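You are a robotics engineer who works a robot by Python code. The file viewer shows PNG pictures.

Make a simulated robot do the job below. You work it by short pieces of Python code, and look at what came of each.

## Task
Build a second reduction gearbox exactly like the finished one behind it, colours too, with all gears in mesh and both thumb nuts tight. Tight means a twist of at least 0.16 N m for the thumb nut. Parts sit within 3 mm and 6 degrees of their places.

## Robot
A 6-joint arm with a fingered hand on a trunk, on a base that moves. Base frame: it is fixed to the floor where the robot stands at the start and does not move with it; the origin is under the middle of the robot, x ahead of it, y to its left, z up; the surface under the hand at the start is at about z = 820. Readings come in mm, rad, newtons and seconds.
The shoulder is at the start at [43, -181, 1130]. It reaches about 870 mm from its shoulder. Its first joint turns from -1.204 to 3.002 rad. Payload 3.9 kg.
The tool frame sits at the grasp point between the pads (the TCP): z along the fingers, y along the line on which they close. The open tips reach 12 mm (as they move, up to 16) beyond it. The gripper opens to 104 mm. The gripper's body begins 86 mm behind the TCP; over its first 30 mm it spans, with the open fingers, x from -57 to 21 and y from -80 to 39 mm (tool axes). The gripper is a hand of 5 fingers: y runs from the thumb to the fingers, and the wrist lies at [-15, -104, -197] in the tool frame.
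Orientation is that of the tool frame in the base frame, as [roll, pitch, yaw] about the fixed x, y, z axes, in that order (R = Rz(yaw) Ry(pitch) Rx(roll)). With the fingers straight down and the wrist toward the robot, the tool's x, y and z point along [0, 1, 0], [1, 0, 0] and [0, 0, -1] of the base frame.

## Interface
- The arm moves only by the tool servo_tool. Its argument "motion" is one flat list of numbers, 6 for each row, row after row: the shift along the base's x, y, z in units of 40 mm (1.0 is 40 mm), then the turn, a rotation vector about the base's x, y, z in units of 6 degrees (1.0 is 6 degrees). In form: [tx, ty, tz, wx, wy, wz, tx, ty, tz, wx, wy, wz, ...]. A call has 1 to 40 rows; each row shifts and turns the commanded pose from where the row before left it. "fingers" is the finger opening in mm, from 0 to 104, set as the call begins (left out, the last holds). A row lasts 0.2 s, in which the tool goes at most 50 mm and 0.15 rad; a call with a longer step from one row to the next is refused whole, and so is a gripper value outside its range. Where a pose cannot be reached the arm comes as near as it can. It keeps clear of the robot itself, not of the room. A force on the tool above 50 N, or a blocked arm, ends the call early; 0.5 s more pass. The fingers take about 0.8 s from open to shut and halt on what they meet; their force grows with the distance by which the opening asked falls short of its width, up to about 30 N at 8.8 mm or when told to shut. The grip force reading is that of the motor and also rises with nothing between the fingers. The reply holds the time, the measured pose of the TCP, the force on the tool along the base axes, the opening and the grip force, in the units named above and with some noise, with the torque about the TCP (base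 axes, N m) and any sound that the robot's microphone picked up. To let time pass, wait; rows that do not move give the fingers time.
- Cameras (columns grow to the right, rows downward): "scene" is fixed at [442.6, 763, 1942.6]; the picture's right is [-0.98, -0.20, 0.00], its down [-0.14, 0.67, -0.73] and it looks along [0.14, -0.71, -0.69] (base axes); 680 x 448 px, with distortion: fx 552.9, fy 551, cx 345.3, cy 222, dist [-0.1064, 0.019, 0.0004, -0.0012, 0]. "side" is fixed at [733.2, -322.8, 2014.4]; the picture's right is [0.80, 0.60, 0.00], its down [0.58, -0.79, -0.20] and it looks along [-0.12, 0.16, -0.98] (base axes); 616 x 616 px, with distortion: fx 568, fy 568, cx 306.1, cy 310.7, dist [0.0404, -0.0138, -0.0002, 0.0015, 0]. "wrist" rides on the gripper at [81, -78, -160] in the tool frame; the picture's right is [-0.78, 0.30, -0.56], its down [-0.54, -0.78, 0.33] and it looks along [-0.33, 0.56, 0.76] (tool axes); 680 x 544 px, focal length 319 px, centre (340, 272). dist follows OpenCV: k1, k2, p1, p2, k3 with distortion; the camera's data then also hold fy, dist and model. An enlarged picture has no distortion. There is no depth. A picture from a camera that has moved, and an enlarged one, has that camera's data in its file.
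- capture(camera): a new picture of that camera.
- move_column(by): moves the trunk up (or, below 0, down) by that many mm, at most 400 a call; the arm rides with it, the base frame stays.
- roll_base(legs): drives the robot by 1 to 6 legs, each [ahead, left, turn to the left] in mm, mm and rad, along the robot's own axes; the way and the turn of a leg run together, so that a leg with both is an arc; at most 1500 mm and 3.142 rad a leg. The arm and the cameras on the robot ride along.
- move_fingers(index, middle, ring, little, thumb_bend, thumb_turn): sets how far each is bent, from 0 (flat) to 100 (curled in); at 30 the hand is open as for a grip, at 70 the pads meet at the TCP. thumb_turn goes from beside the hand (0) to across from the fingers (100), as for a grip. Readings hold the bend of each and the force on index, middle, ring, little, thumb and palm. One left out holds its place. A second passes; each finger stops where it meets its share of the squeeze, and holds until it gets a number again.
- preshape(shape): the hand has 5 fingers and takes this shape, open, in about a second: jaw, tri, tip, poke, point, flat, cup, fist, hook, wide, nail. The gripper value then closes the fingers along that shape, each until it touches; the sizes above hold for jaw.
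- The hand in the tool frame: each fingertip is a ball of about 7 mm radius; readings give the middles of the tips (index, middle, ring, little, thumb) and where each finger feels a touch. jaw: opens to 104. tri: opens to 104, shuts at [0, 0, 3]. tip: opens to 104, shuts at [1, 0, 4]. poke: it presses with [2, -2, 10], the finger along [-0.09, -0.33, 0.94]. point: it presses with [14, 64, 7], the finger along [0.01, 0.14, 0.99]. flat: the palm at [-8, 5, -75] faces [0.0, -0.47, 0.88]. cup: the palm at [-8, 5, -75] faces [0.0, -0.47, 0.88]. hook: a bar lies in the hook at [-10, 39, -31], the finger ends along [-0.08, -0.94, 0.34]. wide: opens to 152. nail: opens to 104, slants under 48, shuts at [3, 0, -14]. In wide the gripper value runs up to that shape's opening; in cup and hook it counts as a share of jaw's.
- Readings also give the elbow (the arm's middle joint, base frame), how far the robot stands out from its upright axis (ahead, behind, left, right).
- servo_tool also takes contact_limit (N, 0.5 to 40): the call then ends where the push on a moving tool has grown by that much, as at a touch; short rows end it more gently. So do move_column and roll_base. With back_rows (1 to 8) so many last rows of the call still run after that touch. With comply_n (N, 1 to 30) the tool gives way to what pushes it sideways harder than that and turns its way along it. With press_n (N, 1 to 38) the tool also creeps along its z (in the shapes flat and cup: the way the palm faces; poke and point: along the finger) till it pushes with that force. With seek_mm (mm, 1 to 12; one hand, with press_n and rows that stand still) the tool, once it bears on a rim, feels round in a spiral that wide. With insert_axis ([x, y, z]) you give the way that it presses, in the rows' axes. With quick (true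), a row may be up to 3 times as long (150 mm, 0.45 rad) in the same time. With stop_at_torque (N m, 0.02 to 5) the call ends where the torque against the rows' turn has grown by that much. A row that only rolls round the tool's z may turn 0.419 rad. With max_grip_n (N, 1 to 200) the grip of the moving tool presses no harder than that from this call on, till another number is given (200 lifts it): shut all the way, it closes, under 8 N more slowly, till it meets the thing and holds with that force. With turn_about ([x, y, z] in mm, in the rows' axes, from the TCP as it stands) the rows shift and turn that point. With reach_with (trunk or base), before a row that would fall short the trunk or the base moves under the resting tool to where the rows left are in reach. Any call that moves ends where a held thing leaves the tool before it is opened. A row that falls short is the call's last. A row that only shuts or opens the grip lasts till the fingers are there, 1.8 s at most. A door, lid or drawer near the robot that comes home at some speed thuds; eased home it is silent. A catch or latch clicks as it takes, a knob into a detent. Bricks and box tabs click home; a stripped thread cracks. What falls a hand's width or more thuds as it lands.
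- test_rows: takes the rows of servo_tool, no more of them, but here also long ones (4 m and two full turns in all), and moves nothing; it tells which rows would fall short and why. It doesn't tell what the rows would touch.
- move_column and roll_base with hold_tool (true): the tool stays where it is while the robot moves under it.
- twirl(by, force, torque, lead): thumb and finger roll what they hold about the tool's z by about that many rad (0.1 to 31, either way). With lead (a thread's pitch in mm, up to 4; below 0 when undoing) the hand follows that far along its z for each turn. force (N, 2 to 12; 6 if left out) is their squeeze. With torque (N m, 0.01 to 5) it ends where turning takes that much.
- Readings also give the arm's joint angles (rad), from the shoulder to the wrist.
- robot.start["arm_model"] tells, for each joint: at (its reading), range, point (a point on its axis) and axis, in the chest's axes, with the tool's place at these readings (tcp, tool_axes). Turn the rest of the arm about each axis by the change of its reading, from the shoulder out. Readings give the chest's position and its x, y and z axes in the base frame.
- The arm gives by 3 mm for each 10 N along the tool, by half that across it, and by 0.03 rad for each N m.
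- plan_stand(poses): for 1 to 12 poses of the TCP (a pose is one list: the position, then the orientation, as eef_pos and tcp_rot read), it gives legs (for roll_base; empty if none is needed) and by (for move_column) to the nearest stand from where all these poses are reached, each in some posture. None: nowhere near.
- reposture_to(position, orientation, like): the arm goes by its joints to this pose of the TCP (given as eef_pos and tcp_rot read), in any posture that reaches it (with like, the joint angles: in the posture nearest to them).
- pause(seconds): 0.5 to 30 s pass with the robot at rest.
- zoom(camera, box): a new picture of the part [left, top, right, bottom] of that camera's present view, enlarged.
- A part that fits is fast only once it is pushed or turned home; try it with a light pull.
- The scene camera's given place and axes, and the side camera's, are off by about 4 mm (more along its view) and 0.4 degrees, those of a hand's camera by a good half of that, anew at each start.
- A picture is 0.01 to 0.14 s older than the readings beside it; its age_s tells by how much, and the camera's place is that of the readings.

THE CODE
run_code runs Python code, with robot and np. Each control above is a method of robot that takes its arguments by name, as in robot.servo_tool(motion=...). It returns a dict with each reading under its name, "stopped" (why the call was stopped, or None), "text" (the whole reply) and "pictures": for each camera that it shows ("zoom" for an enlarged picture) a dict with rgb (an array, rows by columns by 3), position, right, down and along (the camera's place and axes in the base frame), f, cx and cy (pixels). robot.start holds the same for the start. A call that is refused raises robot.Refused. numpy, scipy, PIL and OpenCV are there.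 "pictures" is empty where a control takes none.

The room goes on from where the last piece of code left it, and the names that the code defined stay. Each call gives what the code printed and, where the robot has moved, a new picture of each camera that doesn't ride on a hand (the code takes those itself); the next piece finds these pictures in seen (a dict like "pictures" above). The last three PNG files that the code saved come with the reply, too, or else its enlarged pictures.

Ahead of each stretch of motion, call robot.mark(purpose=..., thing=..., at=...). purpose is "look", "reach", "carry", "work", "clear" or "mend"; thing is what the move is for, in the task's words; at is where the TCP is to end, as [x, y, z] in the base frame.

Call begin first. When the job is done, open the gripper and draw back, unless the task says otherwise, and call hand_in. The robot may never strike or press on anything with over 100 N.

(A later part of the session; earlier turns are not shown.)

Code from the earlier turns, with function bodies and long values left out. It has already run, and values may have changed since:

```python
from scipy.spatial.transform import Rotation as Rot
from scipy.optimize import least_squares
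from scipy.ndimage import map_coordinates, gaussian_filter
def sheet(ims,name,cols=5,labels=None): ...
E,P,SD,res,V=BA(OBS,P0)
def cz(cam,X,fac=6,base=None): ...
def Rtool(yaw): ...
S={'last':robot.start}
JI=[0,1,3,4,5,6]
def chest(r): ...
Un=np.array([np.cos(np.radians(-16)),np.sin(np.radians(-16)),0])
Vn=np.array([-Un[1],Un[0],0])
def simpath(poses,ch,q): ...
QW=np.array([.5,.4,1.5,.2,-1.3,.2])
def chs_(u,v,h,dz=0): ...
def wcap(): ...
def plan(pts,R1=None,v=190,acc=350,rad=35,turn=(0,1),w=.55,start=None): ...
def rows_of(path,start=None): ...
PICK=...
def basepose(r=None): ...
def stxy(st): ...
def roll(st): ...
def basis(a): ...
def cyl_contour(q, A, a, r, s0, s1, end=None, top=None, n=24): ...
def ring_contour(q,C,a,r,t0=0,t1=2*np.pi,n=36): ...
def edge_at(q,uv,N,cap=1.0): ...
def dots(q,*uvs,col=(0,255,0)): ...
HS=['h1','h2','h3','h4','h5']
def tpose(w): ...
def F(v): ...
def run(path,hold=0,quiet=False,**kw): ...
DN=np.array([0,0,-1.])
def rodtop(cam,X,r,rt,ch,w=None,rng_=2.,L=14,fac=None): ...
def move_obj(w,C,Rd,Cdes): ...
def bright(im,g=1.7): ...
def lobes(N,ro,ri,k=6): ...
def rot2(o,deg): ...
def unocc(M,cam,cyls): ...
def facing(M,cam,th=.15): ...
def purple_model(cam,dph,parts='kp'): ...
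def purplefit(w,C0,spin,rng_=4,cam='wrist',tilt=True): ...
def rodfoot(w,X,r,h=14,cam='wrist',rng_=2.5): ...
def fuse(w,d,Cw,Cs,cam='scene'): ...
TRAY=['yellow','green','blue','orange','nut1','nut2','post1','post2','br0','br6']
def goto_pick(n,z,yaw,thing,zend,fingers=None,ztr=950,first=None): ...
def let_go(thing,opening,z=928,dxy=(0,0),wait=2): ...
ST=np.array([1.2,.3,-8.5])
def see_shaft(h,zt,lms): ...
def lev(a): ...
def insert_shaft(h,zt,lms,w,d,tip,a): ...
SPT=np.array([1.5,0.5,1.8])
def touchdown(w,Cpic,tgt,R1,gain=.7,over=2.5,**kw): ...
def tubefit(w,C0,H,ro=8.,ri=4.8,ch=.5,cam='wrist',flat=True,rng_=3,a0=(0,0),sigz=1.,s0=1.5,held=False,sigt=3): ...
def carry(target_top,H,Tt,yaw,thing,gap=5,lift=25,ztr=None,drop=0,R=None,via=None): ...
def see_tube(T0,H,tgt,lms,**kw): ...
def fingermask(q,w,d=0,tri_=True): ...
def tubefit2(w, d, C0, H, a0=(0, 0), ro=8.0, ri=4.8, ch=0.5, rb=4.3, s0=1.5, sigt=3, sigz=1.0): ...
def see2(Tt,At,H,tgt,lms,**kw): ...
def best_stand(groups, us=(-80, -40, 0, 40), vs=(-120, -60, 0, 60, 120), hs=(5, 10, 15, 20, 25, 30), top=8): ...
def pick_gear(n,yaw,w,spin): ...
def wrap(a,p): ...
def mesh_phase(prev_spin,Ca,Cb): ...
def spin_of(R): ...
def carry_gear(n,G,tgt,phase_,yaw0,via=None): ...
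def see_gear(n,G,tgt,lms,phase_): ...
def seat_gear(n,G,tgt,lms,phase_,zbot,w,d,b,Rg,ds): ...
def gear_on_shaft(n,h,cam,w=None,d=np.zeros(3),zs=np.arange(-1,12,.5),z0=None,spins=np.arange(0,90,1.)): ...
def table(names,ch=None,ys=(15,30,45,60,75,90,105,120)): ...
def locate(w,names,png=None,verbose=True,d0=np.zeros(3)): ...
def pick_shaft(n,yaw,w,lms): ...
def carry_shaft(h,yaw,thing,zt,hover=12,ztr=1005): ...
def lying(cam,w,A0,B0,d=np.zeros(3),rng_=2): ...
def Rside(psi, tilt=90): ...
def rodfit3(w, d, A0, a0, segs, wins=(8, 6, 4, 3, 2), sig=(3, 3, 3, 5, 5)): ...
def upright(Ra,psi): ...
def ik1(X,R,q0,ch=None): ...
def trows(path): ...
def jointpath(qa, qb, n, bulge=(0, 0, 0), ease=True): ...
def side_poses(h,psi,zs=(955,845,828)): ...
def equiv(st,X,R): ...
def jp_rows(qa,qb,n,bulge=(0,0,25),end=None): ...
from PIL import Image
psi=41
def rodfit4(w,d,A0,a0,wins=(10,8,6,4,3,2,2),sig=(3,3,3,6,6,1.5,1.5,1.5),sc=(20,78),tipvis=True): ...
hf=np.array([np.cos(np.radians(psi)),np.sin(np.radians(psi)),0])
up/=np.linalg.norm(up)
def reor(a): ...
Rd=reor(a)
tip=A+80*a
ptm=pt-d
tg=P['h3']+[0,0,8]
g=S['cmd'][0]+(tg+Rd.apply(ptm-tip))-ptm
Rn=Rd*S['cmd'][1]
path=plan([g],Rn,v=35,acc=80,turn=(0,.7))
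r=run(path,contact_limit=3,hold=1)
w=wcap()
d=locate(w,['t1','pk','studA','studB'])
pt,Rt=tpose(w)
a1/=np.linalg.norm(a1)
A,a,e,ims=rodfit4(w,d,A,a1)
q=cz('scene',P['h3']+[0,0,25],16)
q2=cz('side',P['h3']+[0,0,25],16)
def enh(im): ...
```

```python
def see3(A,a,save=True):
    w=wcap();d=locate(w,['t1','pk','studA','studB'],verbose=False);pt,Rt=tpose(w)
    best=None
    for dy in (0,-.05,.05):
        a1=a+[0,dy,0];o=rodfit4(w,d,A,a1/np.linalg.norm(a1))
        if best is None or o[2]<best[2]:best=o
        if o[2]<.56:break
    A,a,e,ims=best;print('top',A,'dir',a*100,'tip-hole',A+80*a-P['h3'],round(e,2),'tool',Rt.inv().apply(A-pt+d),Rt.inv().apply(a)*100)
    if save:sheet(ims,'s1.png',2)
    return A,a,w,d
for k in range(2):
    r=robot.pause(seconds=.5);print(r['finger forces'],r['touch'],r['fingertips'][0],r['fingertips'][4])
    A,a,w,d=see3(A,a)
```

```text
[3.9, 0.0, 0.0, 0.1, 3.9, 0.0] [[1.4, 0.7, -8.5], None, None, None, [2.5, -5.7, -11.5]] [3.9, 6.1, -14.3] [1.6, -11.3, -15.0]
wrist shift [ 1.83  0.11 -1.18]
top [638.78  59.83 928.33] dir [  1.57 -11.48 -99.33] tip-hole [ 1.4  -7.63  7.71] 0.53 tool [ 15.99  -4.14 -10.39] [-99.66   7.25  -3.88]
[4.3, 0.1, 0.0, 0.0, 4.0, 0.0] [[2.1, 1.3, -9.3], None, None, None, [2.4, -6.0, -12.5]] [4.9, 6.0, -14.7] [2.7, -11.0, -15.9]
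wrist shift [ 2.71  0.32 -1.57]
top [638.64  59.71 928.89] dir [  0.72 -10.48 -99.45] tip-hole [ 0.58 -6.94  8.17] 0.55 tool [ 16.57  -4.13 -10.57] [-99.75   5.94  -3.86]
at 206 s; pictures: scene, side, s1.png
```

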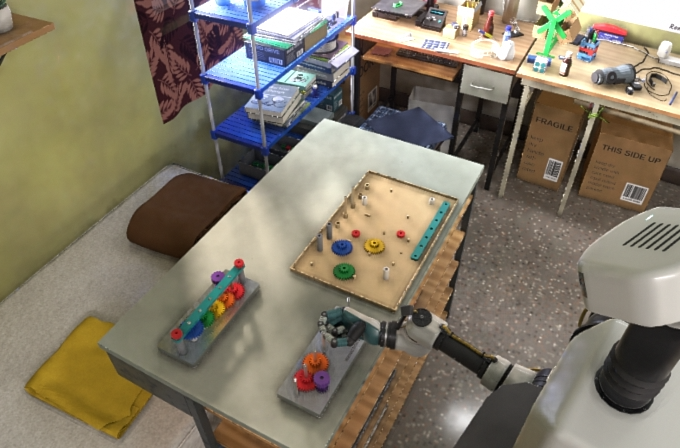

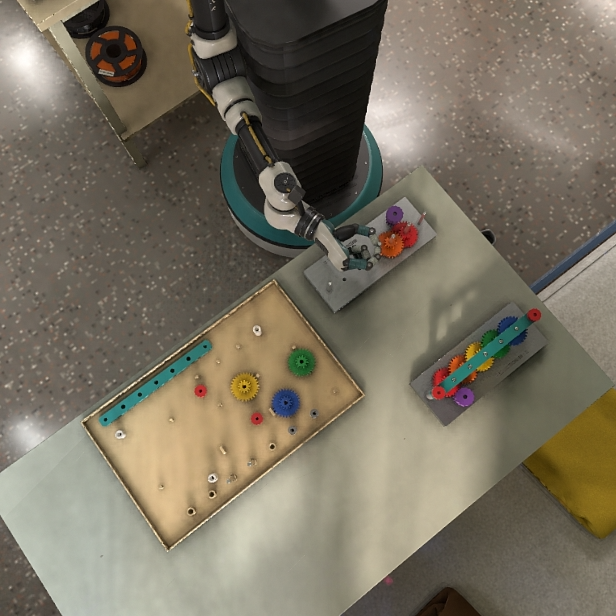

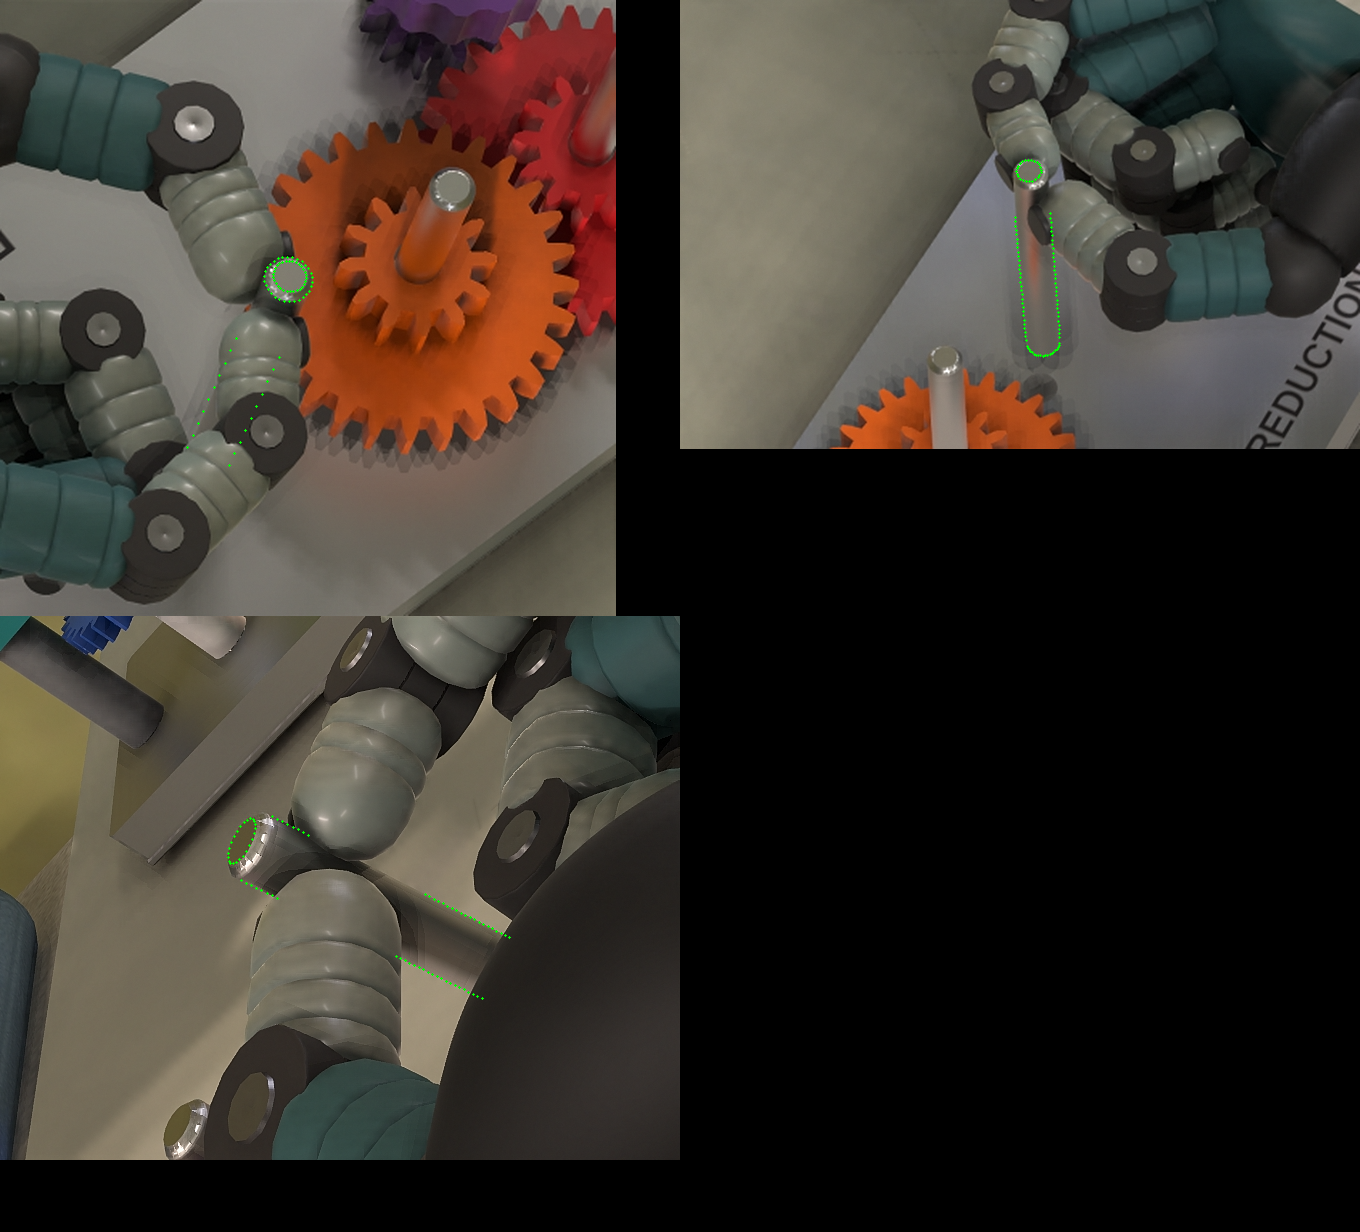

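```python
pt,Rt=tpose(w);ptm=pt-d;tip=P['h3']+[1.0,-7.4,7.9]
Rd=Rot.from_rotvec(hf*np.radians(1.5));print('dir after',Rd.apply(a)*100)
tg=P['h3']+[0,0,3.2]
g=S['cmd'][0]+(tg+Rd.apply(ptm-tip))-ptm;Rn=Rd*S['cmd'][1];print(g-S['cmd'][0])
r=run(plan([g],Rn,v=14,acc=25),hold=1);print(r['finger forces'],r['touch'])
A,a,w,d=see3(tg-80*Rd.apply(a),Rd.apply(a))
q=cz('scene',P['h3']+[0,0,10],20)
sheet([enh(dots(q,ring_contour(q,P['h3'],DN,4.12)[0])),enh(q['rgb'])],'s2.png',2)
```

```text
dir after [ -0.99  -8.51 -99.63]
[ 0.08  6.15 -4.65]
pos [647.1  69.3 908.4] err [ 1.19  2.14 -0.84] [-0.18  0.09 -0.04] F [0.3, -0.7, -1.2] T [0.0, 0.01, 0.02] gap 2.3 grip 5.0 stop None
[4.2, 0.0, 0.0, 0.0, 4.0, 0.0] [[1.7, 0.4, -9.5], None, None, None, [2.9, -5.8, -11.8]]
wrist shift [ 2.27  0.17 -1.57]
wrist shift [-4.83 -1.65  1.42]
wrist shift [ 2.07  0.18 -1.66]
top [639.2   65.85 924.21] dir [ -1.3   -9.24 -99.56] tip-hole [-0.47  0.19  3.4 ] 0.57 tool [ 16.67  -4.17 -10.42] [-99.74   6.01  -4.  ]
at 208 s; pictures: scene, side, s1.png, s2.png
```

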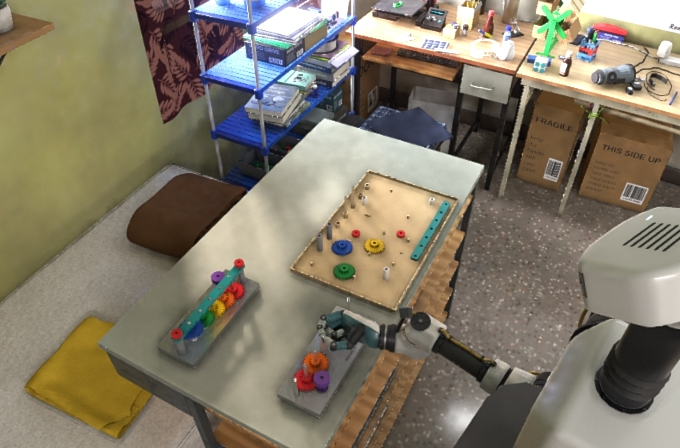

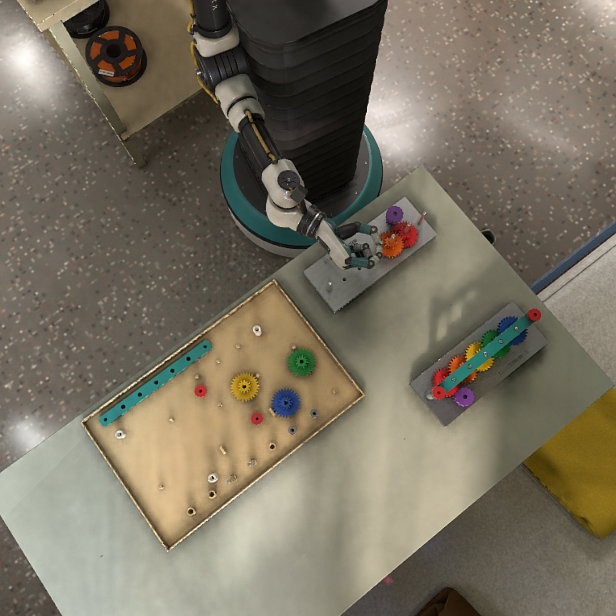

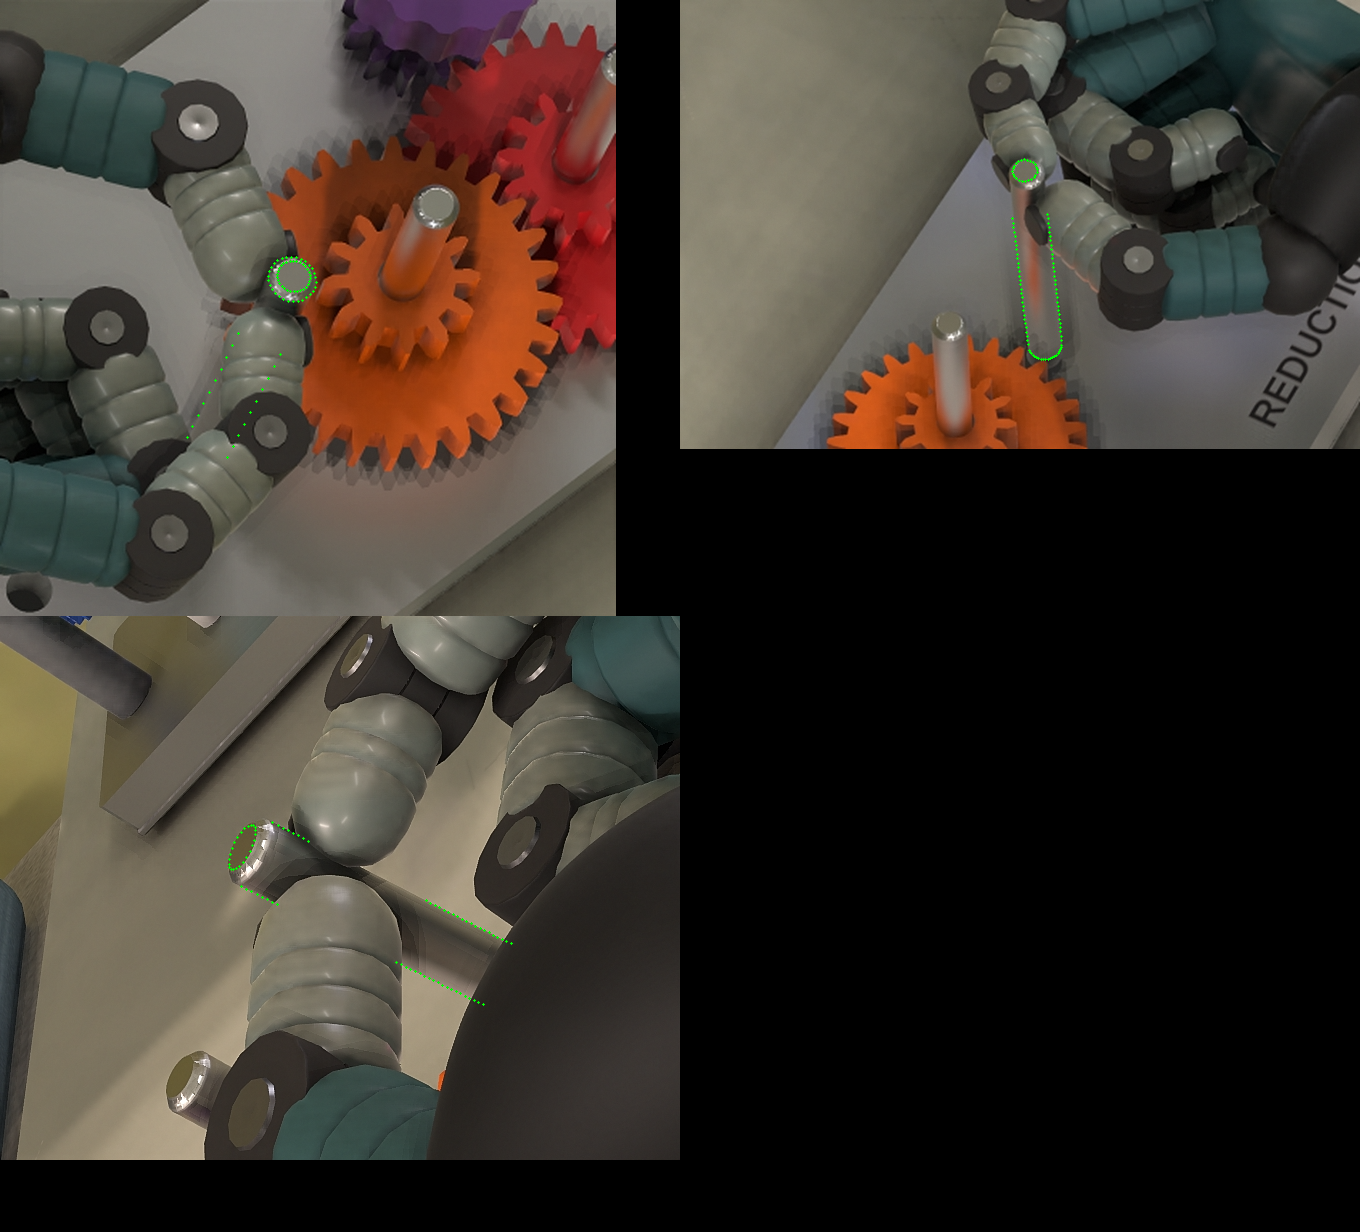

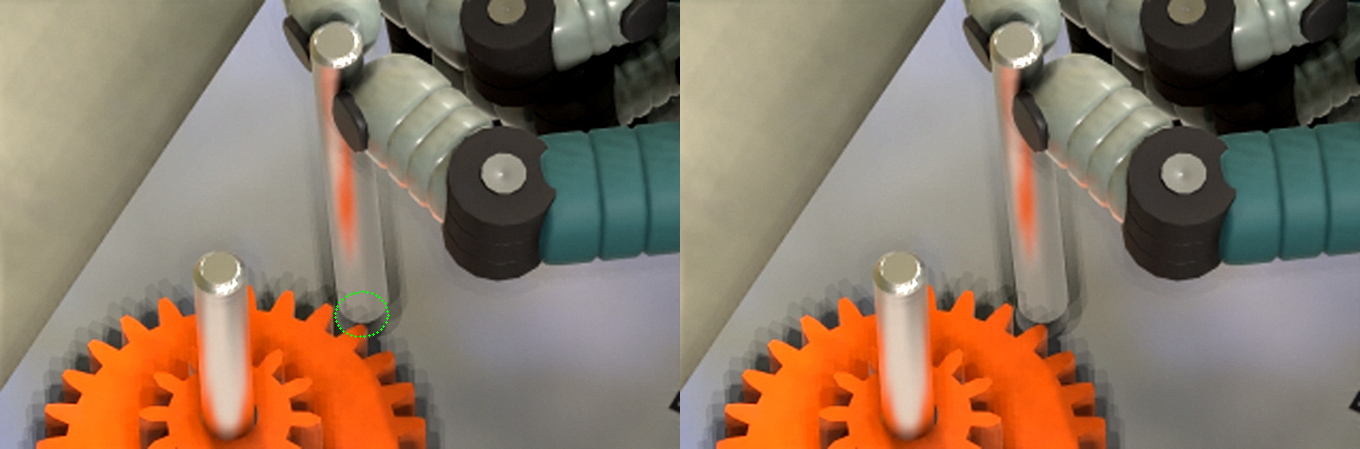

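```python
c,Rc=S['cmd']
r=run([(c+[.3,-.1,-z],Rc) for z in (.5,1.5,2.7,4,5.2,6.3,7)],contact_limit=2,hold=1);print(r['finger forces'],r['touch'])
A,a,w,d=see3(A-[0,0,6.5],a)
q=cz('scene',P['h3']+[0,0,10],20)
sheet([enh(dots(q,ring_contour(q,P['h3'],DN,4.12)[0])),enh(q['rgb'])],'s2.png',2)
```

```text
pos [648.4  69.5 904. ] err [2.19 2.44 1.76] [-0.18  0.09 -0.04] F [-0.2, -0.1, -0.7] T [0.01, -0.01, -0.01] gap 2.3 grip 4.8 stop None
[4.2, 0.0, 0.0, 0.0, 4.0, 0.0] [[2.5, 0.8, -9.2], None, None, None, [3.1, -5.9, -12.2]]
wrist shift [ 2.92  0.82 -1.92]
top [639.78  65.66 918.95] dir [ -1.35  -9.63 -99.53] tip-hole [ 0.06 -0.31 -1.84] 0.55 tool [ 16.9   -4.02 -11.13] [-99.74   6.    -4.1 ]
at 210 s; pictures: scene, side, s1.png, s2.png
```

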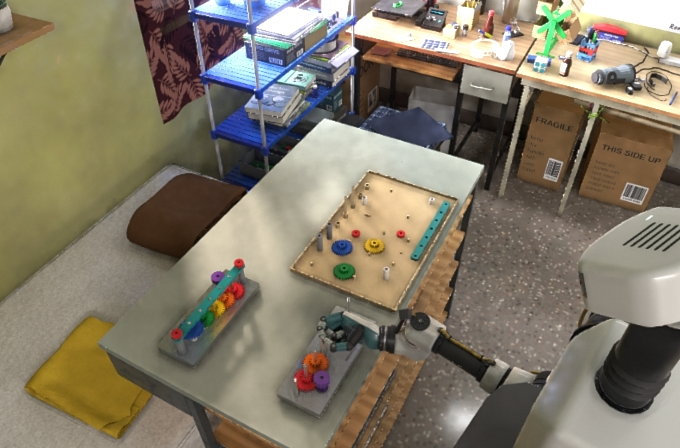

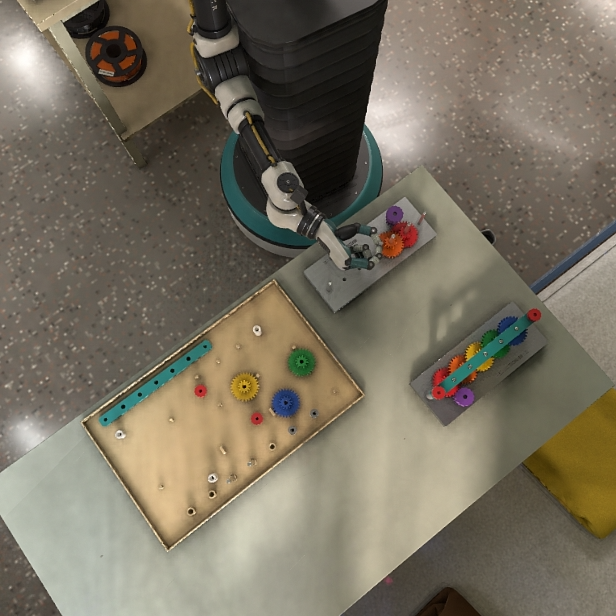

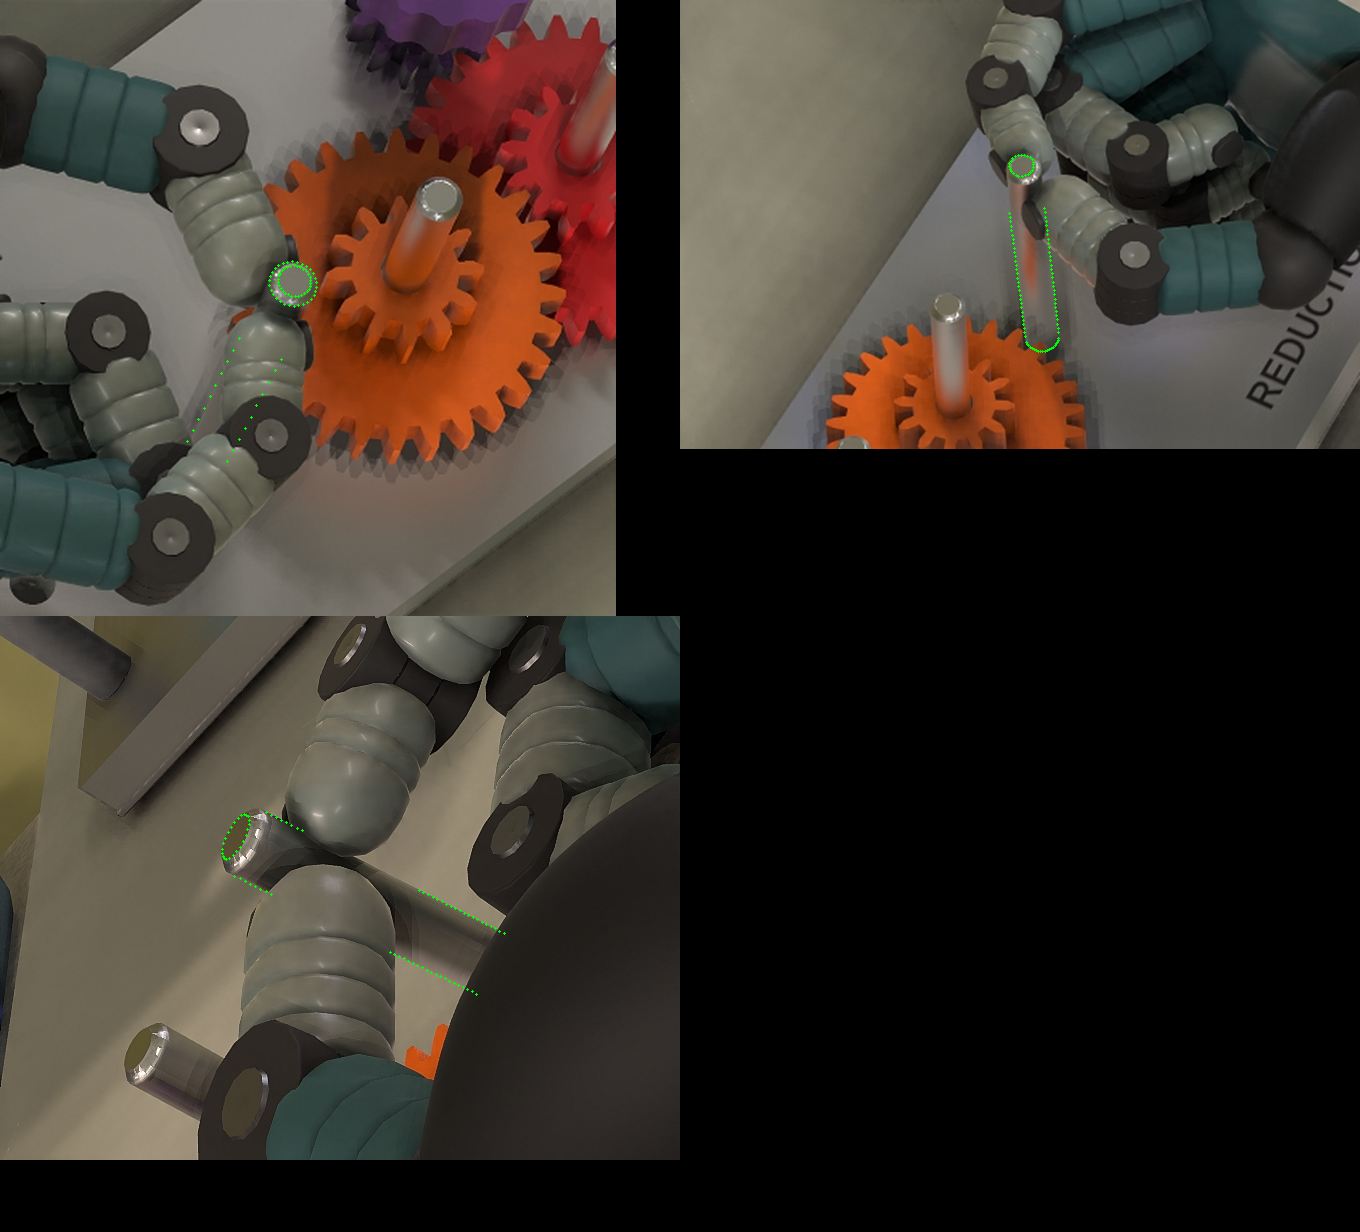

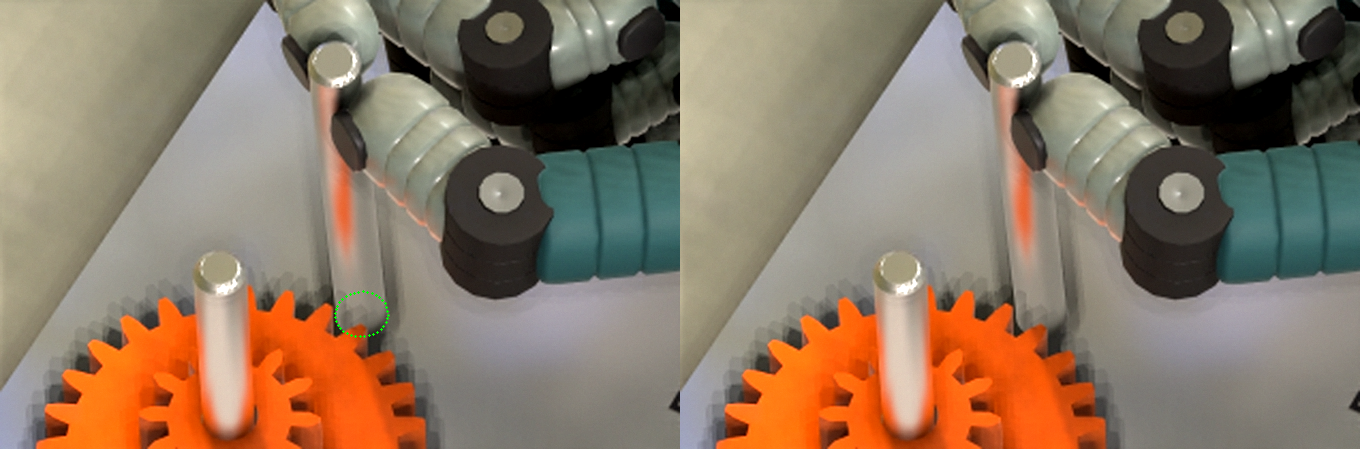

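```python
c,Rc=S['cmd'];sh=np.array([-.9,-5.8,0])
r=run([(c+sh*f+[0,0,-z],Rc) for f,z in ((0,.4),(.08,1.2),(.25,2),(.45,2.8),(.65,3.8),(.85,5),(1,6.5),(1,8),(1,9.2),(1,10))],contact_limit=2.5,hold=1);print(r['finger forces'],r['touch'])
zt=A[2]-(904-r['eef_pos'][2]);print(zt)
A,a,w,d=see3(np.r_[P['h3'][:2]+[0,.6],zt],np.array([0,-.01,-1.]))
q=cz('scene',P['h3']+[-30,-20,20],7)
sheet([enh(q['rgb'])],'s2.png',1)
```

```text
pos [646.2  63.8 892.9] err [0.89 2.54 0.66] [-0.48  0.1  -0.03] F [0.1, 0.5, 1.2] T [-0.1, 0.05, 0.02] gap 2.3 grip 4.9 stop None
[4.5, 0.1, 0.1, 0.1, 4.2, 1.8] [[2.5, 0.9, -10.7], None, None, None, [2.4, -6.5, -10.7]]
907.8454456698436
wrist shift [ 1.02  0.02 -0.53]
top [638.68  59.12 908.57] dir [ -0.37  -1.1  -99.99] tip-hole [ -0.25  -0.03 -12.59] 0.56 tool [ 16.41  -3.59 -11.35] [-99.97   0.1    2.32]
at 212 s; pictures: scene, side, s1.png, s2.png
```

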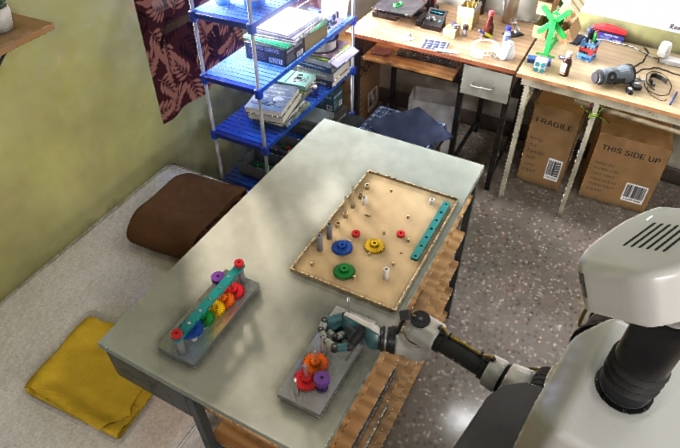

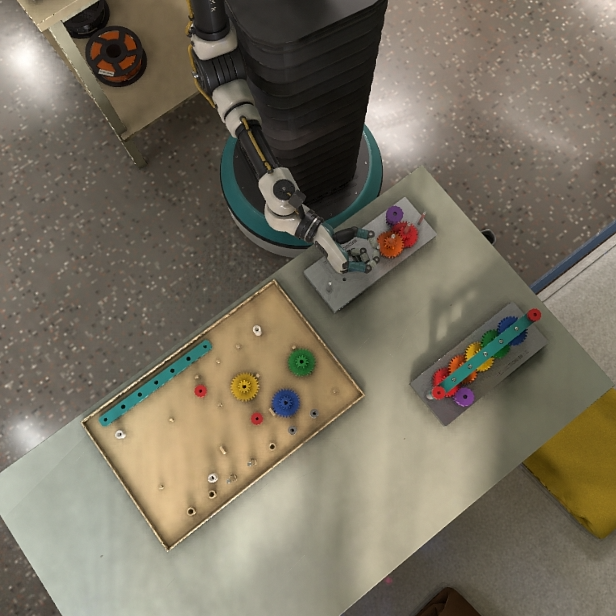

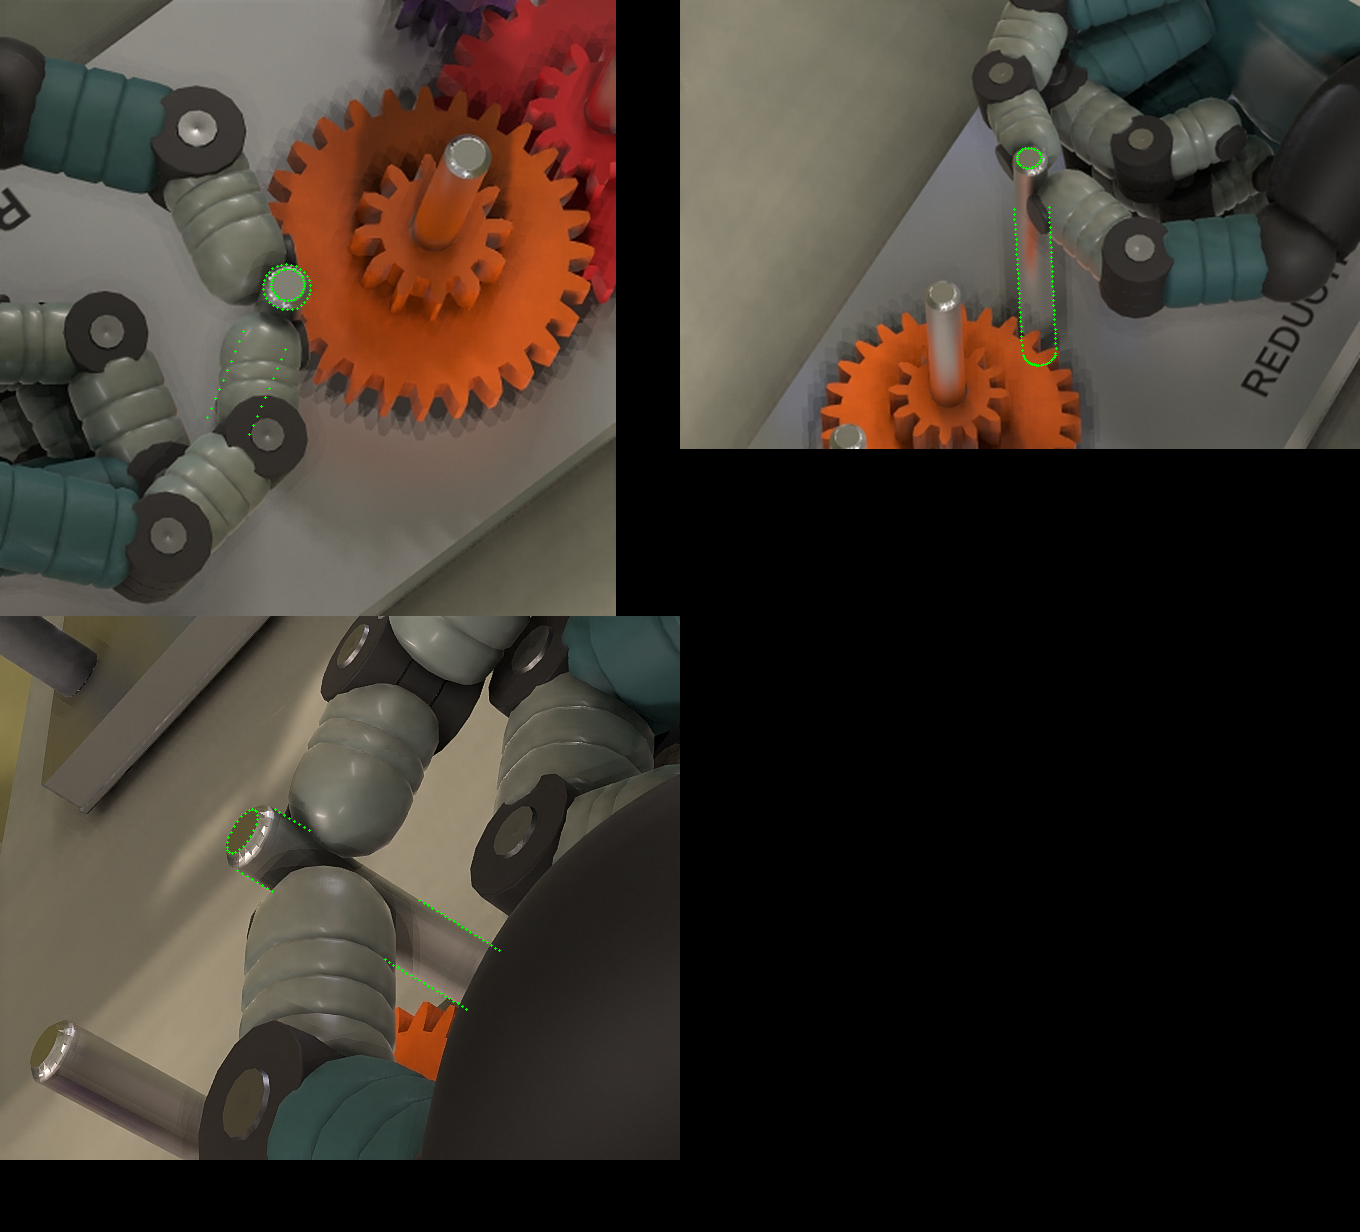

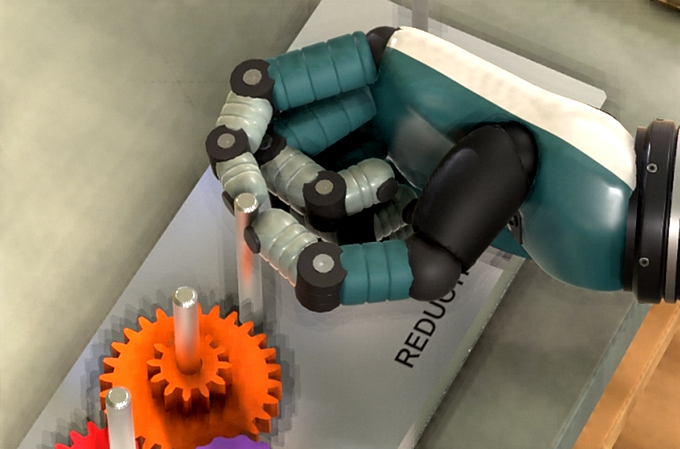

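```python
print(TRAY,HS,ST,SPT)
best_stand([(P['sp2'],(845,950),(30,45,60,75)),(P['h3'],(865,960),(80,90,105)),(P['yellow'],(838,950),(23.4,53.4,83.4))],us=(0,40,80,120),vs=(-240,-180,-120,-60,0,60),hs=(-10,0,5,10,15,20,25,30,35))
```

```text
['yellow', 'green', 'blue', 'nut1', 'nut2', 'post1', 'post2', 'br0', 'br6'] ['h1', 'h2', 'h3', 'h4', 'h5'] [ 1.2  0.3 -8.5] [1.5 0.5 1.8]
(-0.1, (0, -240, -10), [(0.36, 75), (-0.1, 80), (-0.1, 23.4)])
(-0.1, (0, -240, 0), [(0.41, 60), (-0.1, 80), (0.09, 83.4)])
(-0.1, (0, -240, 5), [(0.36, 60), (-0.1, 80), (0.18, 83.4)])
(-0.1, (0, -240, 10), [(0.3, 45), (-0.1, 80), (0.28, 83.4)])
(-0.1, (0, -240, 15), [(0.26, 45), (-0.1, 80), (0.38, 83.4)])
(-0.1, (0, -240, 20), [(0.16, 45), (-0.1, 80), (0.42, 83.4)])
(-0.1, (0, -240, 25), [(0.09, 30), (-0.1, 80), (0.44, 83.4)])
(-0.1, (0, -240, 30), [(-0.1, 30), (-0.1, 80), (0.4, 83.4)])
at 212 s; pictures: none, as the robot has not moved
```

```python
for s_ in [(0,-60,0),(20,-60,0),(20,-45,5),(20,-45,0),(10,-45,3)]:
    print(s_);table(['sp2'],chs_(*s_))
for s_ in [(0,-45,24),(10,-45,24),(10,-45,27),(20,-45,24)]:
    print(s_);table(['h3','yellow'],chs_(*s_))
print(PICK)
st=(10,-50,2);ch=chest(S['last']);c,Rc=S['cmd']
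up_=plan([c+[0,0,12],c+np.r_[-hf[:2]*6,90]],v=110)
qa=simpath(up_,ch,np.array(S['last']['joint angles'])[JI])[-1][0]
X,R=equiv(st,np.r_[P['sp2'][:2],935],Rtool(45));q1,e,sm,pts=ik1(X,R,QW);print(X,np.round(qa,2),np.round(q1,2),e,sm)
old=S['cmd'];S['cmd']=up_[-1];qs,pth,det=jp_rows(qa,q1,17,bulge=(0,0,55));S['cmd']=old
print(np.round(det,2));print(len(up_),trows(up_+pth)[:200])
for p_,R_ in pth[::2]:print(np.round(p_),np.round(p_+R_.apply([-58,20,-60])))
print(np.abs(np.array(rows_of(up_+pth)).reshape(-1,6)).max(0))
```

```text
(0, -60, 0)
        (15, 30, 45, 60, 75, 90, 105, 120)
sp2     [0.38 0.36 0.33 0.3  0.27 0.25 0.24 0.24]
(20, -60, 0)
        (15, 30, 45, 60, 75, 90, 105, 120)
sp2     [0.36 0.34 0.3  0.26 0.23 0.21 0.21 0.22]
(20, -45, 5)
        (15, 30, 45, 60, 75, 90, 105, 120)
sp2     [ 0.27  0.23  0.17  0.07 -0.1  -0.1  -0.1   0.1 ]
(20, -45, 0)
        (15, 30, 45, 60, 75, 90, 105, 120)
sp2     [0.35 0.32 0.28 0.25 0.21 0.19 0.2  0.21]
(10, -45, 3)
        (15, 30, 45, 60, 75, 90, 105, 120)
sp2     [0.32 0.29 0.24 0.2  0.15 0.13 0.15 0.18]
(0, -45, 24)
        (15, 30, 45, 60, 75, 90, 105, 120)
h3      [-0.1  -0.1   0.12  0.13  0.15  0.18  0.23  0.29]
yellow  [0.08 0.19 0.29 0.24 0.19 0.13 0.06 0.06]
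(10, -45, 24)
        (15, 30, 45, 60, 75, 90, 105, 120)
h3      [-0.1  -0.1   0.11  0.11  0.13  0.16  0.21  0.27]
yellow  [ 0.06  0.17  0.28  0.23  0.17  0.09 -0.1  -0.1 ]
(10, -45, 27)
        (15, 30, 45, 60, 75, 90, 105, 120)
h3      [-0.1   0.05  0.16  0.16  0.18  0.22  0.27  0.34]
yellow  [ 0.03  0.15  0.22  0.15 -0.1  -0.1  -0.1  -0.1 ]
(20, -45, 24)
        (15, 30, 45, 60, 75, 90, 105, 120)
h3      [-0.1  -0.1   0.09  0.09  0.11  0.14  0.19  0.25]
yellow  [ 0.04  0.15  0.27  0.21  0.15  0.03 -0.1  -0.1 ]
{'s2': (895, 1000), 's3': (895, 1000), 's4': (895, 1000), 's5': (895, 1000), 'red': (838, 950), 'orange': (838, 950), 'yellow': (838, 950), 'green': (838, 950), 'blue': (838, 950), 'sp1': (838, 950), 'sp2': (838, 910), 'sp3': (838, 950), 'sp4': (838, 950), 'nut1': (838, 950), 'nut2': (838, 950), 'purple': (862, 970), 'post1': (875, 980), 'post2': (875, 980), 'br': (835, 950)}
[ 348.87 -266.75  935.  ] [ 0.04  0.09  1.82  1.17 -0.58  0.55] [-0.04  0.86  1.83  0.32 -1.36  1.05] 1.801305477547894e-15 0.2212079491229778
[-0.68 -0.68 -0.68 -0.69 -0.68 -0.67 -0.64 -0.6  -0.54 -0.5  -0.47 -0.45 -0.46 -0.47 -0.49 -0.5  -0.51 -0.51]
6 every row is in reach
fingertips at the last pose, as now bent (base frame): [[357.0, -270.0, 949.0], [342.0, -265.0, 992.0], [325.0, -268.0, 999.0], [313.0, -270.0, 1005.0], [350.0, -254.0, 950.0]]
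[638.  53. 983.] [604.  -4. 929.]
[627.  38. 988.] [592. -24. 940.]
[603.   4. 996.] [566. -67. 963.]
[ 562.  -54. 1001.] [ 522. -130.  996.]
[ 506. -128.  992.] [ 460. -197. 1015.]
[ 442. -195.  970.] [ 393. -251. 1012.]
[ 390. -238.  950.] [ 340. -283. 1003.]
[ 361. -259.  939.] [ 311. -297.  997.]
[ 349. -267.  935.] [ 299. -303.  995.]
[0.8  0.94 0.52 1.26 1.33 0.91]
at 212 s; pictures: scene, side
```

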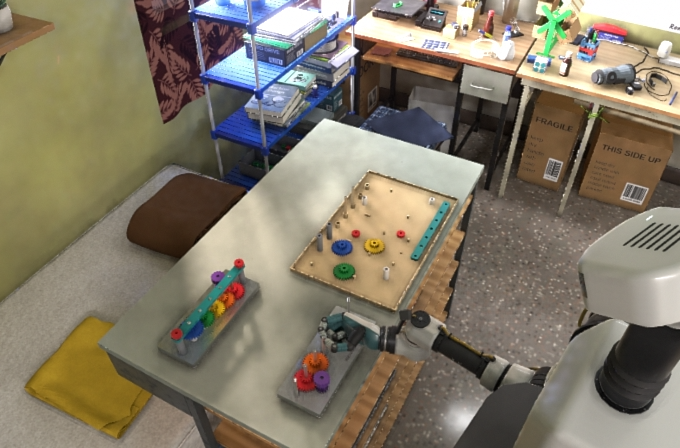

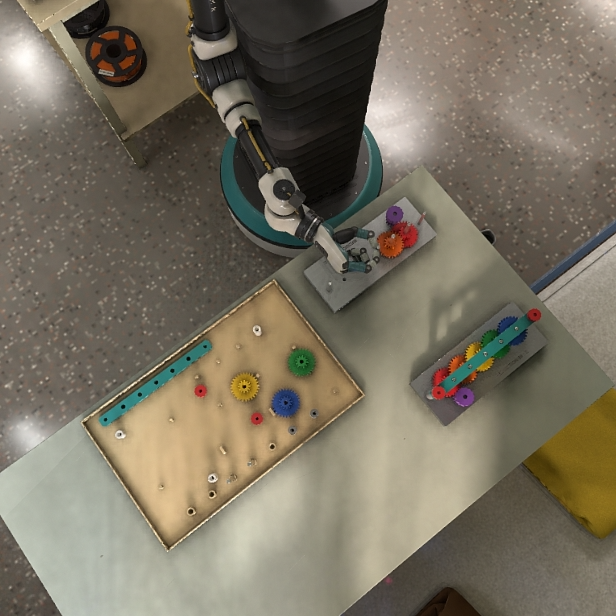

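```python
c,Rc=S['cmd']
up_=[(c+[0,0,.5],Rc),(c+[0,0,1],Rc)]+plan([c+[0,0,12],c+np.r_[-hf[:2]*6,100]],v=120,start=(c+[0,0,1],Rc))
qa=simpath(up_,ch,np.array(S['last']['joint angles'])[JI])[-1][0]
old=S['cmd'];S['cmd']=up_[-1];qs,pth,det=jp_rows(qa,q1,25,bulge=(0,0,50));S['cmd']=old
M_=np.array(rows_of(up_+pth)).reshape(-1,6);print(np.linalg.norm(M_[:,:3],axis=1).max()*40,np.radians(np.linalg.norm(M_[:,3:],axis=1).max()*6))
t=trows(up_+pth);print(t[:30]);assert t.startswith('every row')
robot.mark(purpose='clear',thing='third shaft',at=F(pth[-1][0]))
r=run(up_+pth,fingers=24)
C_,e,im,q=rodtop('side',np.r_[P['h3'][:2],P['t2'][2]],4,2.75,1.25);print(C_,e)
C2,e,im2,q=rodtop('scene',np.r_[P['h3'][:2],P['t2'][2]],4,2.75,1.25);print(C2,e)
sheet([im,im2,cz('scene',P['h3']+[0,0,30],9)['rgb']],'s1.png',3) if 0 else sheet([cz('side',P['h3']+[0,0,30],8)['rgb'],cz('scene',P['h3']+[0,0,30],8)['rgb']],'s1.png',2)
```

```text
33.69992188173797 0.1247794589048277
every row is in reach
fingerti
pos [ 349.4 -265.3  934.7] err [ 0.53  1.45 -0.3 ] [0.2  0.24 0.1 ] F [-0.2, -1.0, -1.0] T [-0.01, -0.02, -0.01] gap 24.3 grip 0.1 stop None
[638.83  58.18 907.  ] 0.5460129546717302
[638.43  58.17 907.  ] 0.5312773094419517
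at 220 s; pictures: scene, side, s1.png
```

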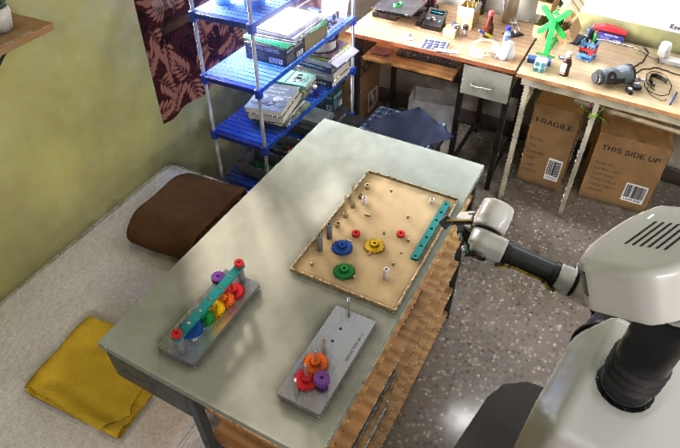

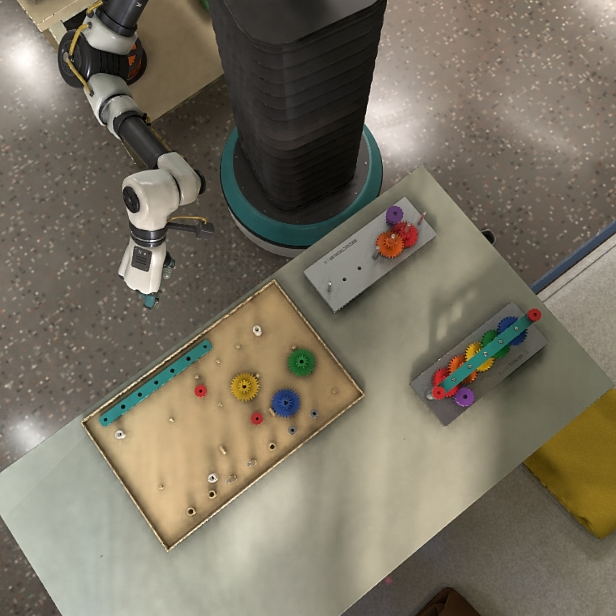

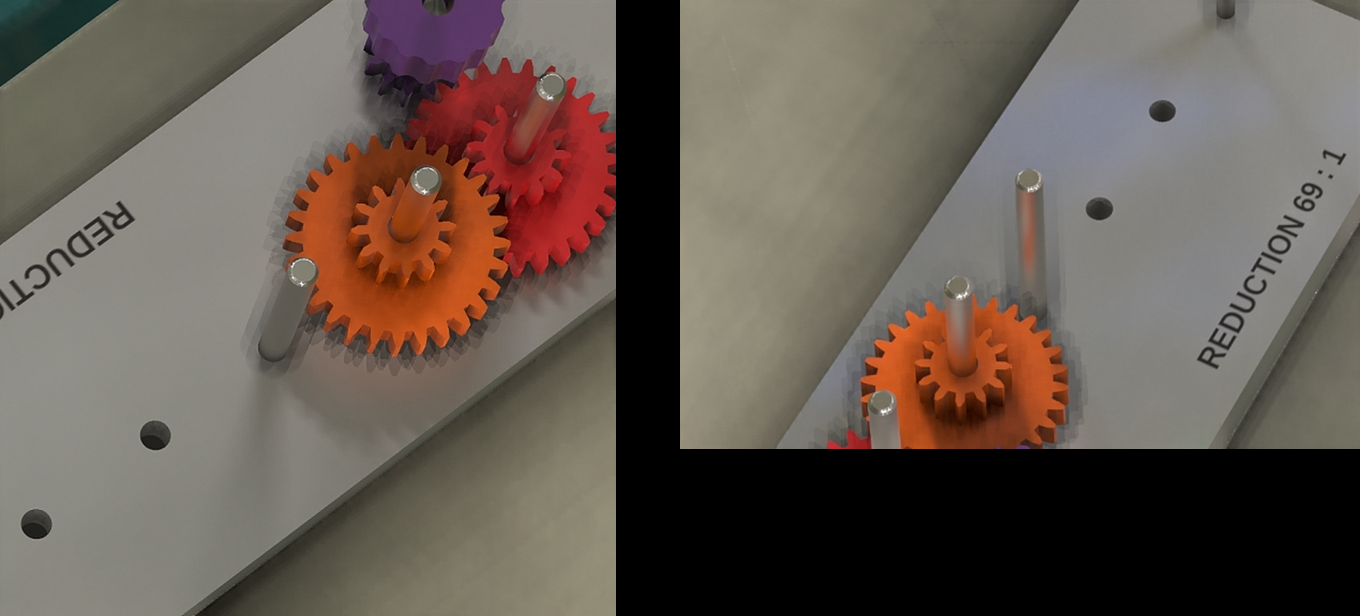

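```python
P['t3']=np.array([638.65,58.2,907.])
el=np.array(S['last']['elbow']);print('elbow u,v',el@Un,el@Vn,el[2],S['last']['stands out'])
b0,h0=basepose();b1,h1=stxy(st);e2=np.r_[b1,0]+Rot.from_euler('z',h1-h0).apply(el-np.r_[b0,0]);print(e2@Un,e2@Vn)
robot.mark(purpose='reach',thing='18 mm spacer',at=F(np.r_[P['sp2'][:2],935]))
r=roll(st)
r=robot.preshape(shape='tri');S['last']=r;print(r['eef_pos'],r['fingertips'])
w=wcap();Image.fromarray(w['rgb']).resize((1360,1088)).save('c.png');print(P['sp2'])
d=locate(w,['sp2','br0','nut2','sp3'],png='s1.png');pt,Rt=tpose(w);print(pt-d,S['cmd'][0])
```

```text
elbow u,v 40.21498814959753 -10.00273603209293 1077.2 [472.0, 315.0, 284.0, 570.0]
179.75413290506575 -445.87827248330507
rolled (array([ -4.91, -44.16]), np.float64(0.029868597287316806)) [1.5, -47.5, 0.03] want [ -4.17 -50.82] 0.035 tcp [438.5, -539.7, 936.6] [-179.97    0.17   44.81] None 24.3 0.0
[440.3, -540.8, 935.4] [[6.4, 55.8, 4.3], [-8.7, 52.5, 4.4], [-24.9, -7.4, -54.6], [-37.4, -8.9, -61.7], [1.3, -57.0, 1.6]]
[ 441.6  -548.16  842.71]
locate [ 1.31 -0.11  1.02] ['sp2', 'br0', 'sp3'] res [ 0.05  0.11 -0.05 -0.02  0.   -0.07]
[ 437.85 -541.24  934.97] [ 438.5 -539.7  936.6]
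at 227 s; pictures: scene, side, c.png, s1.png
```

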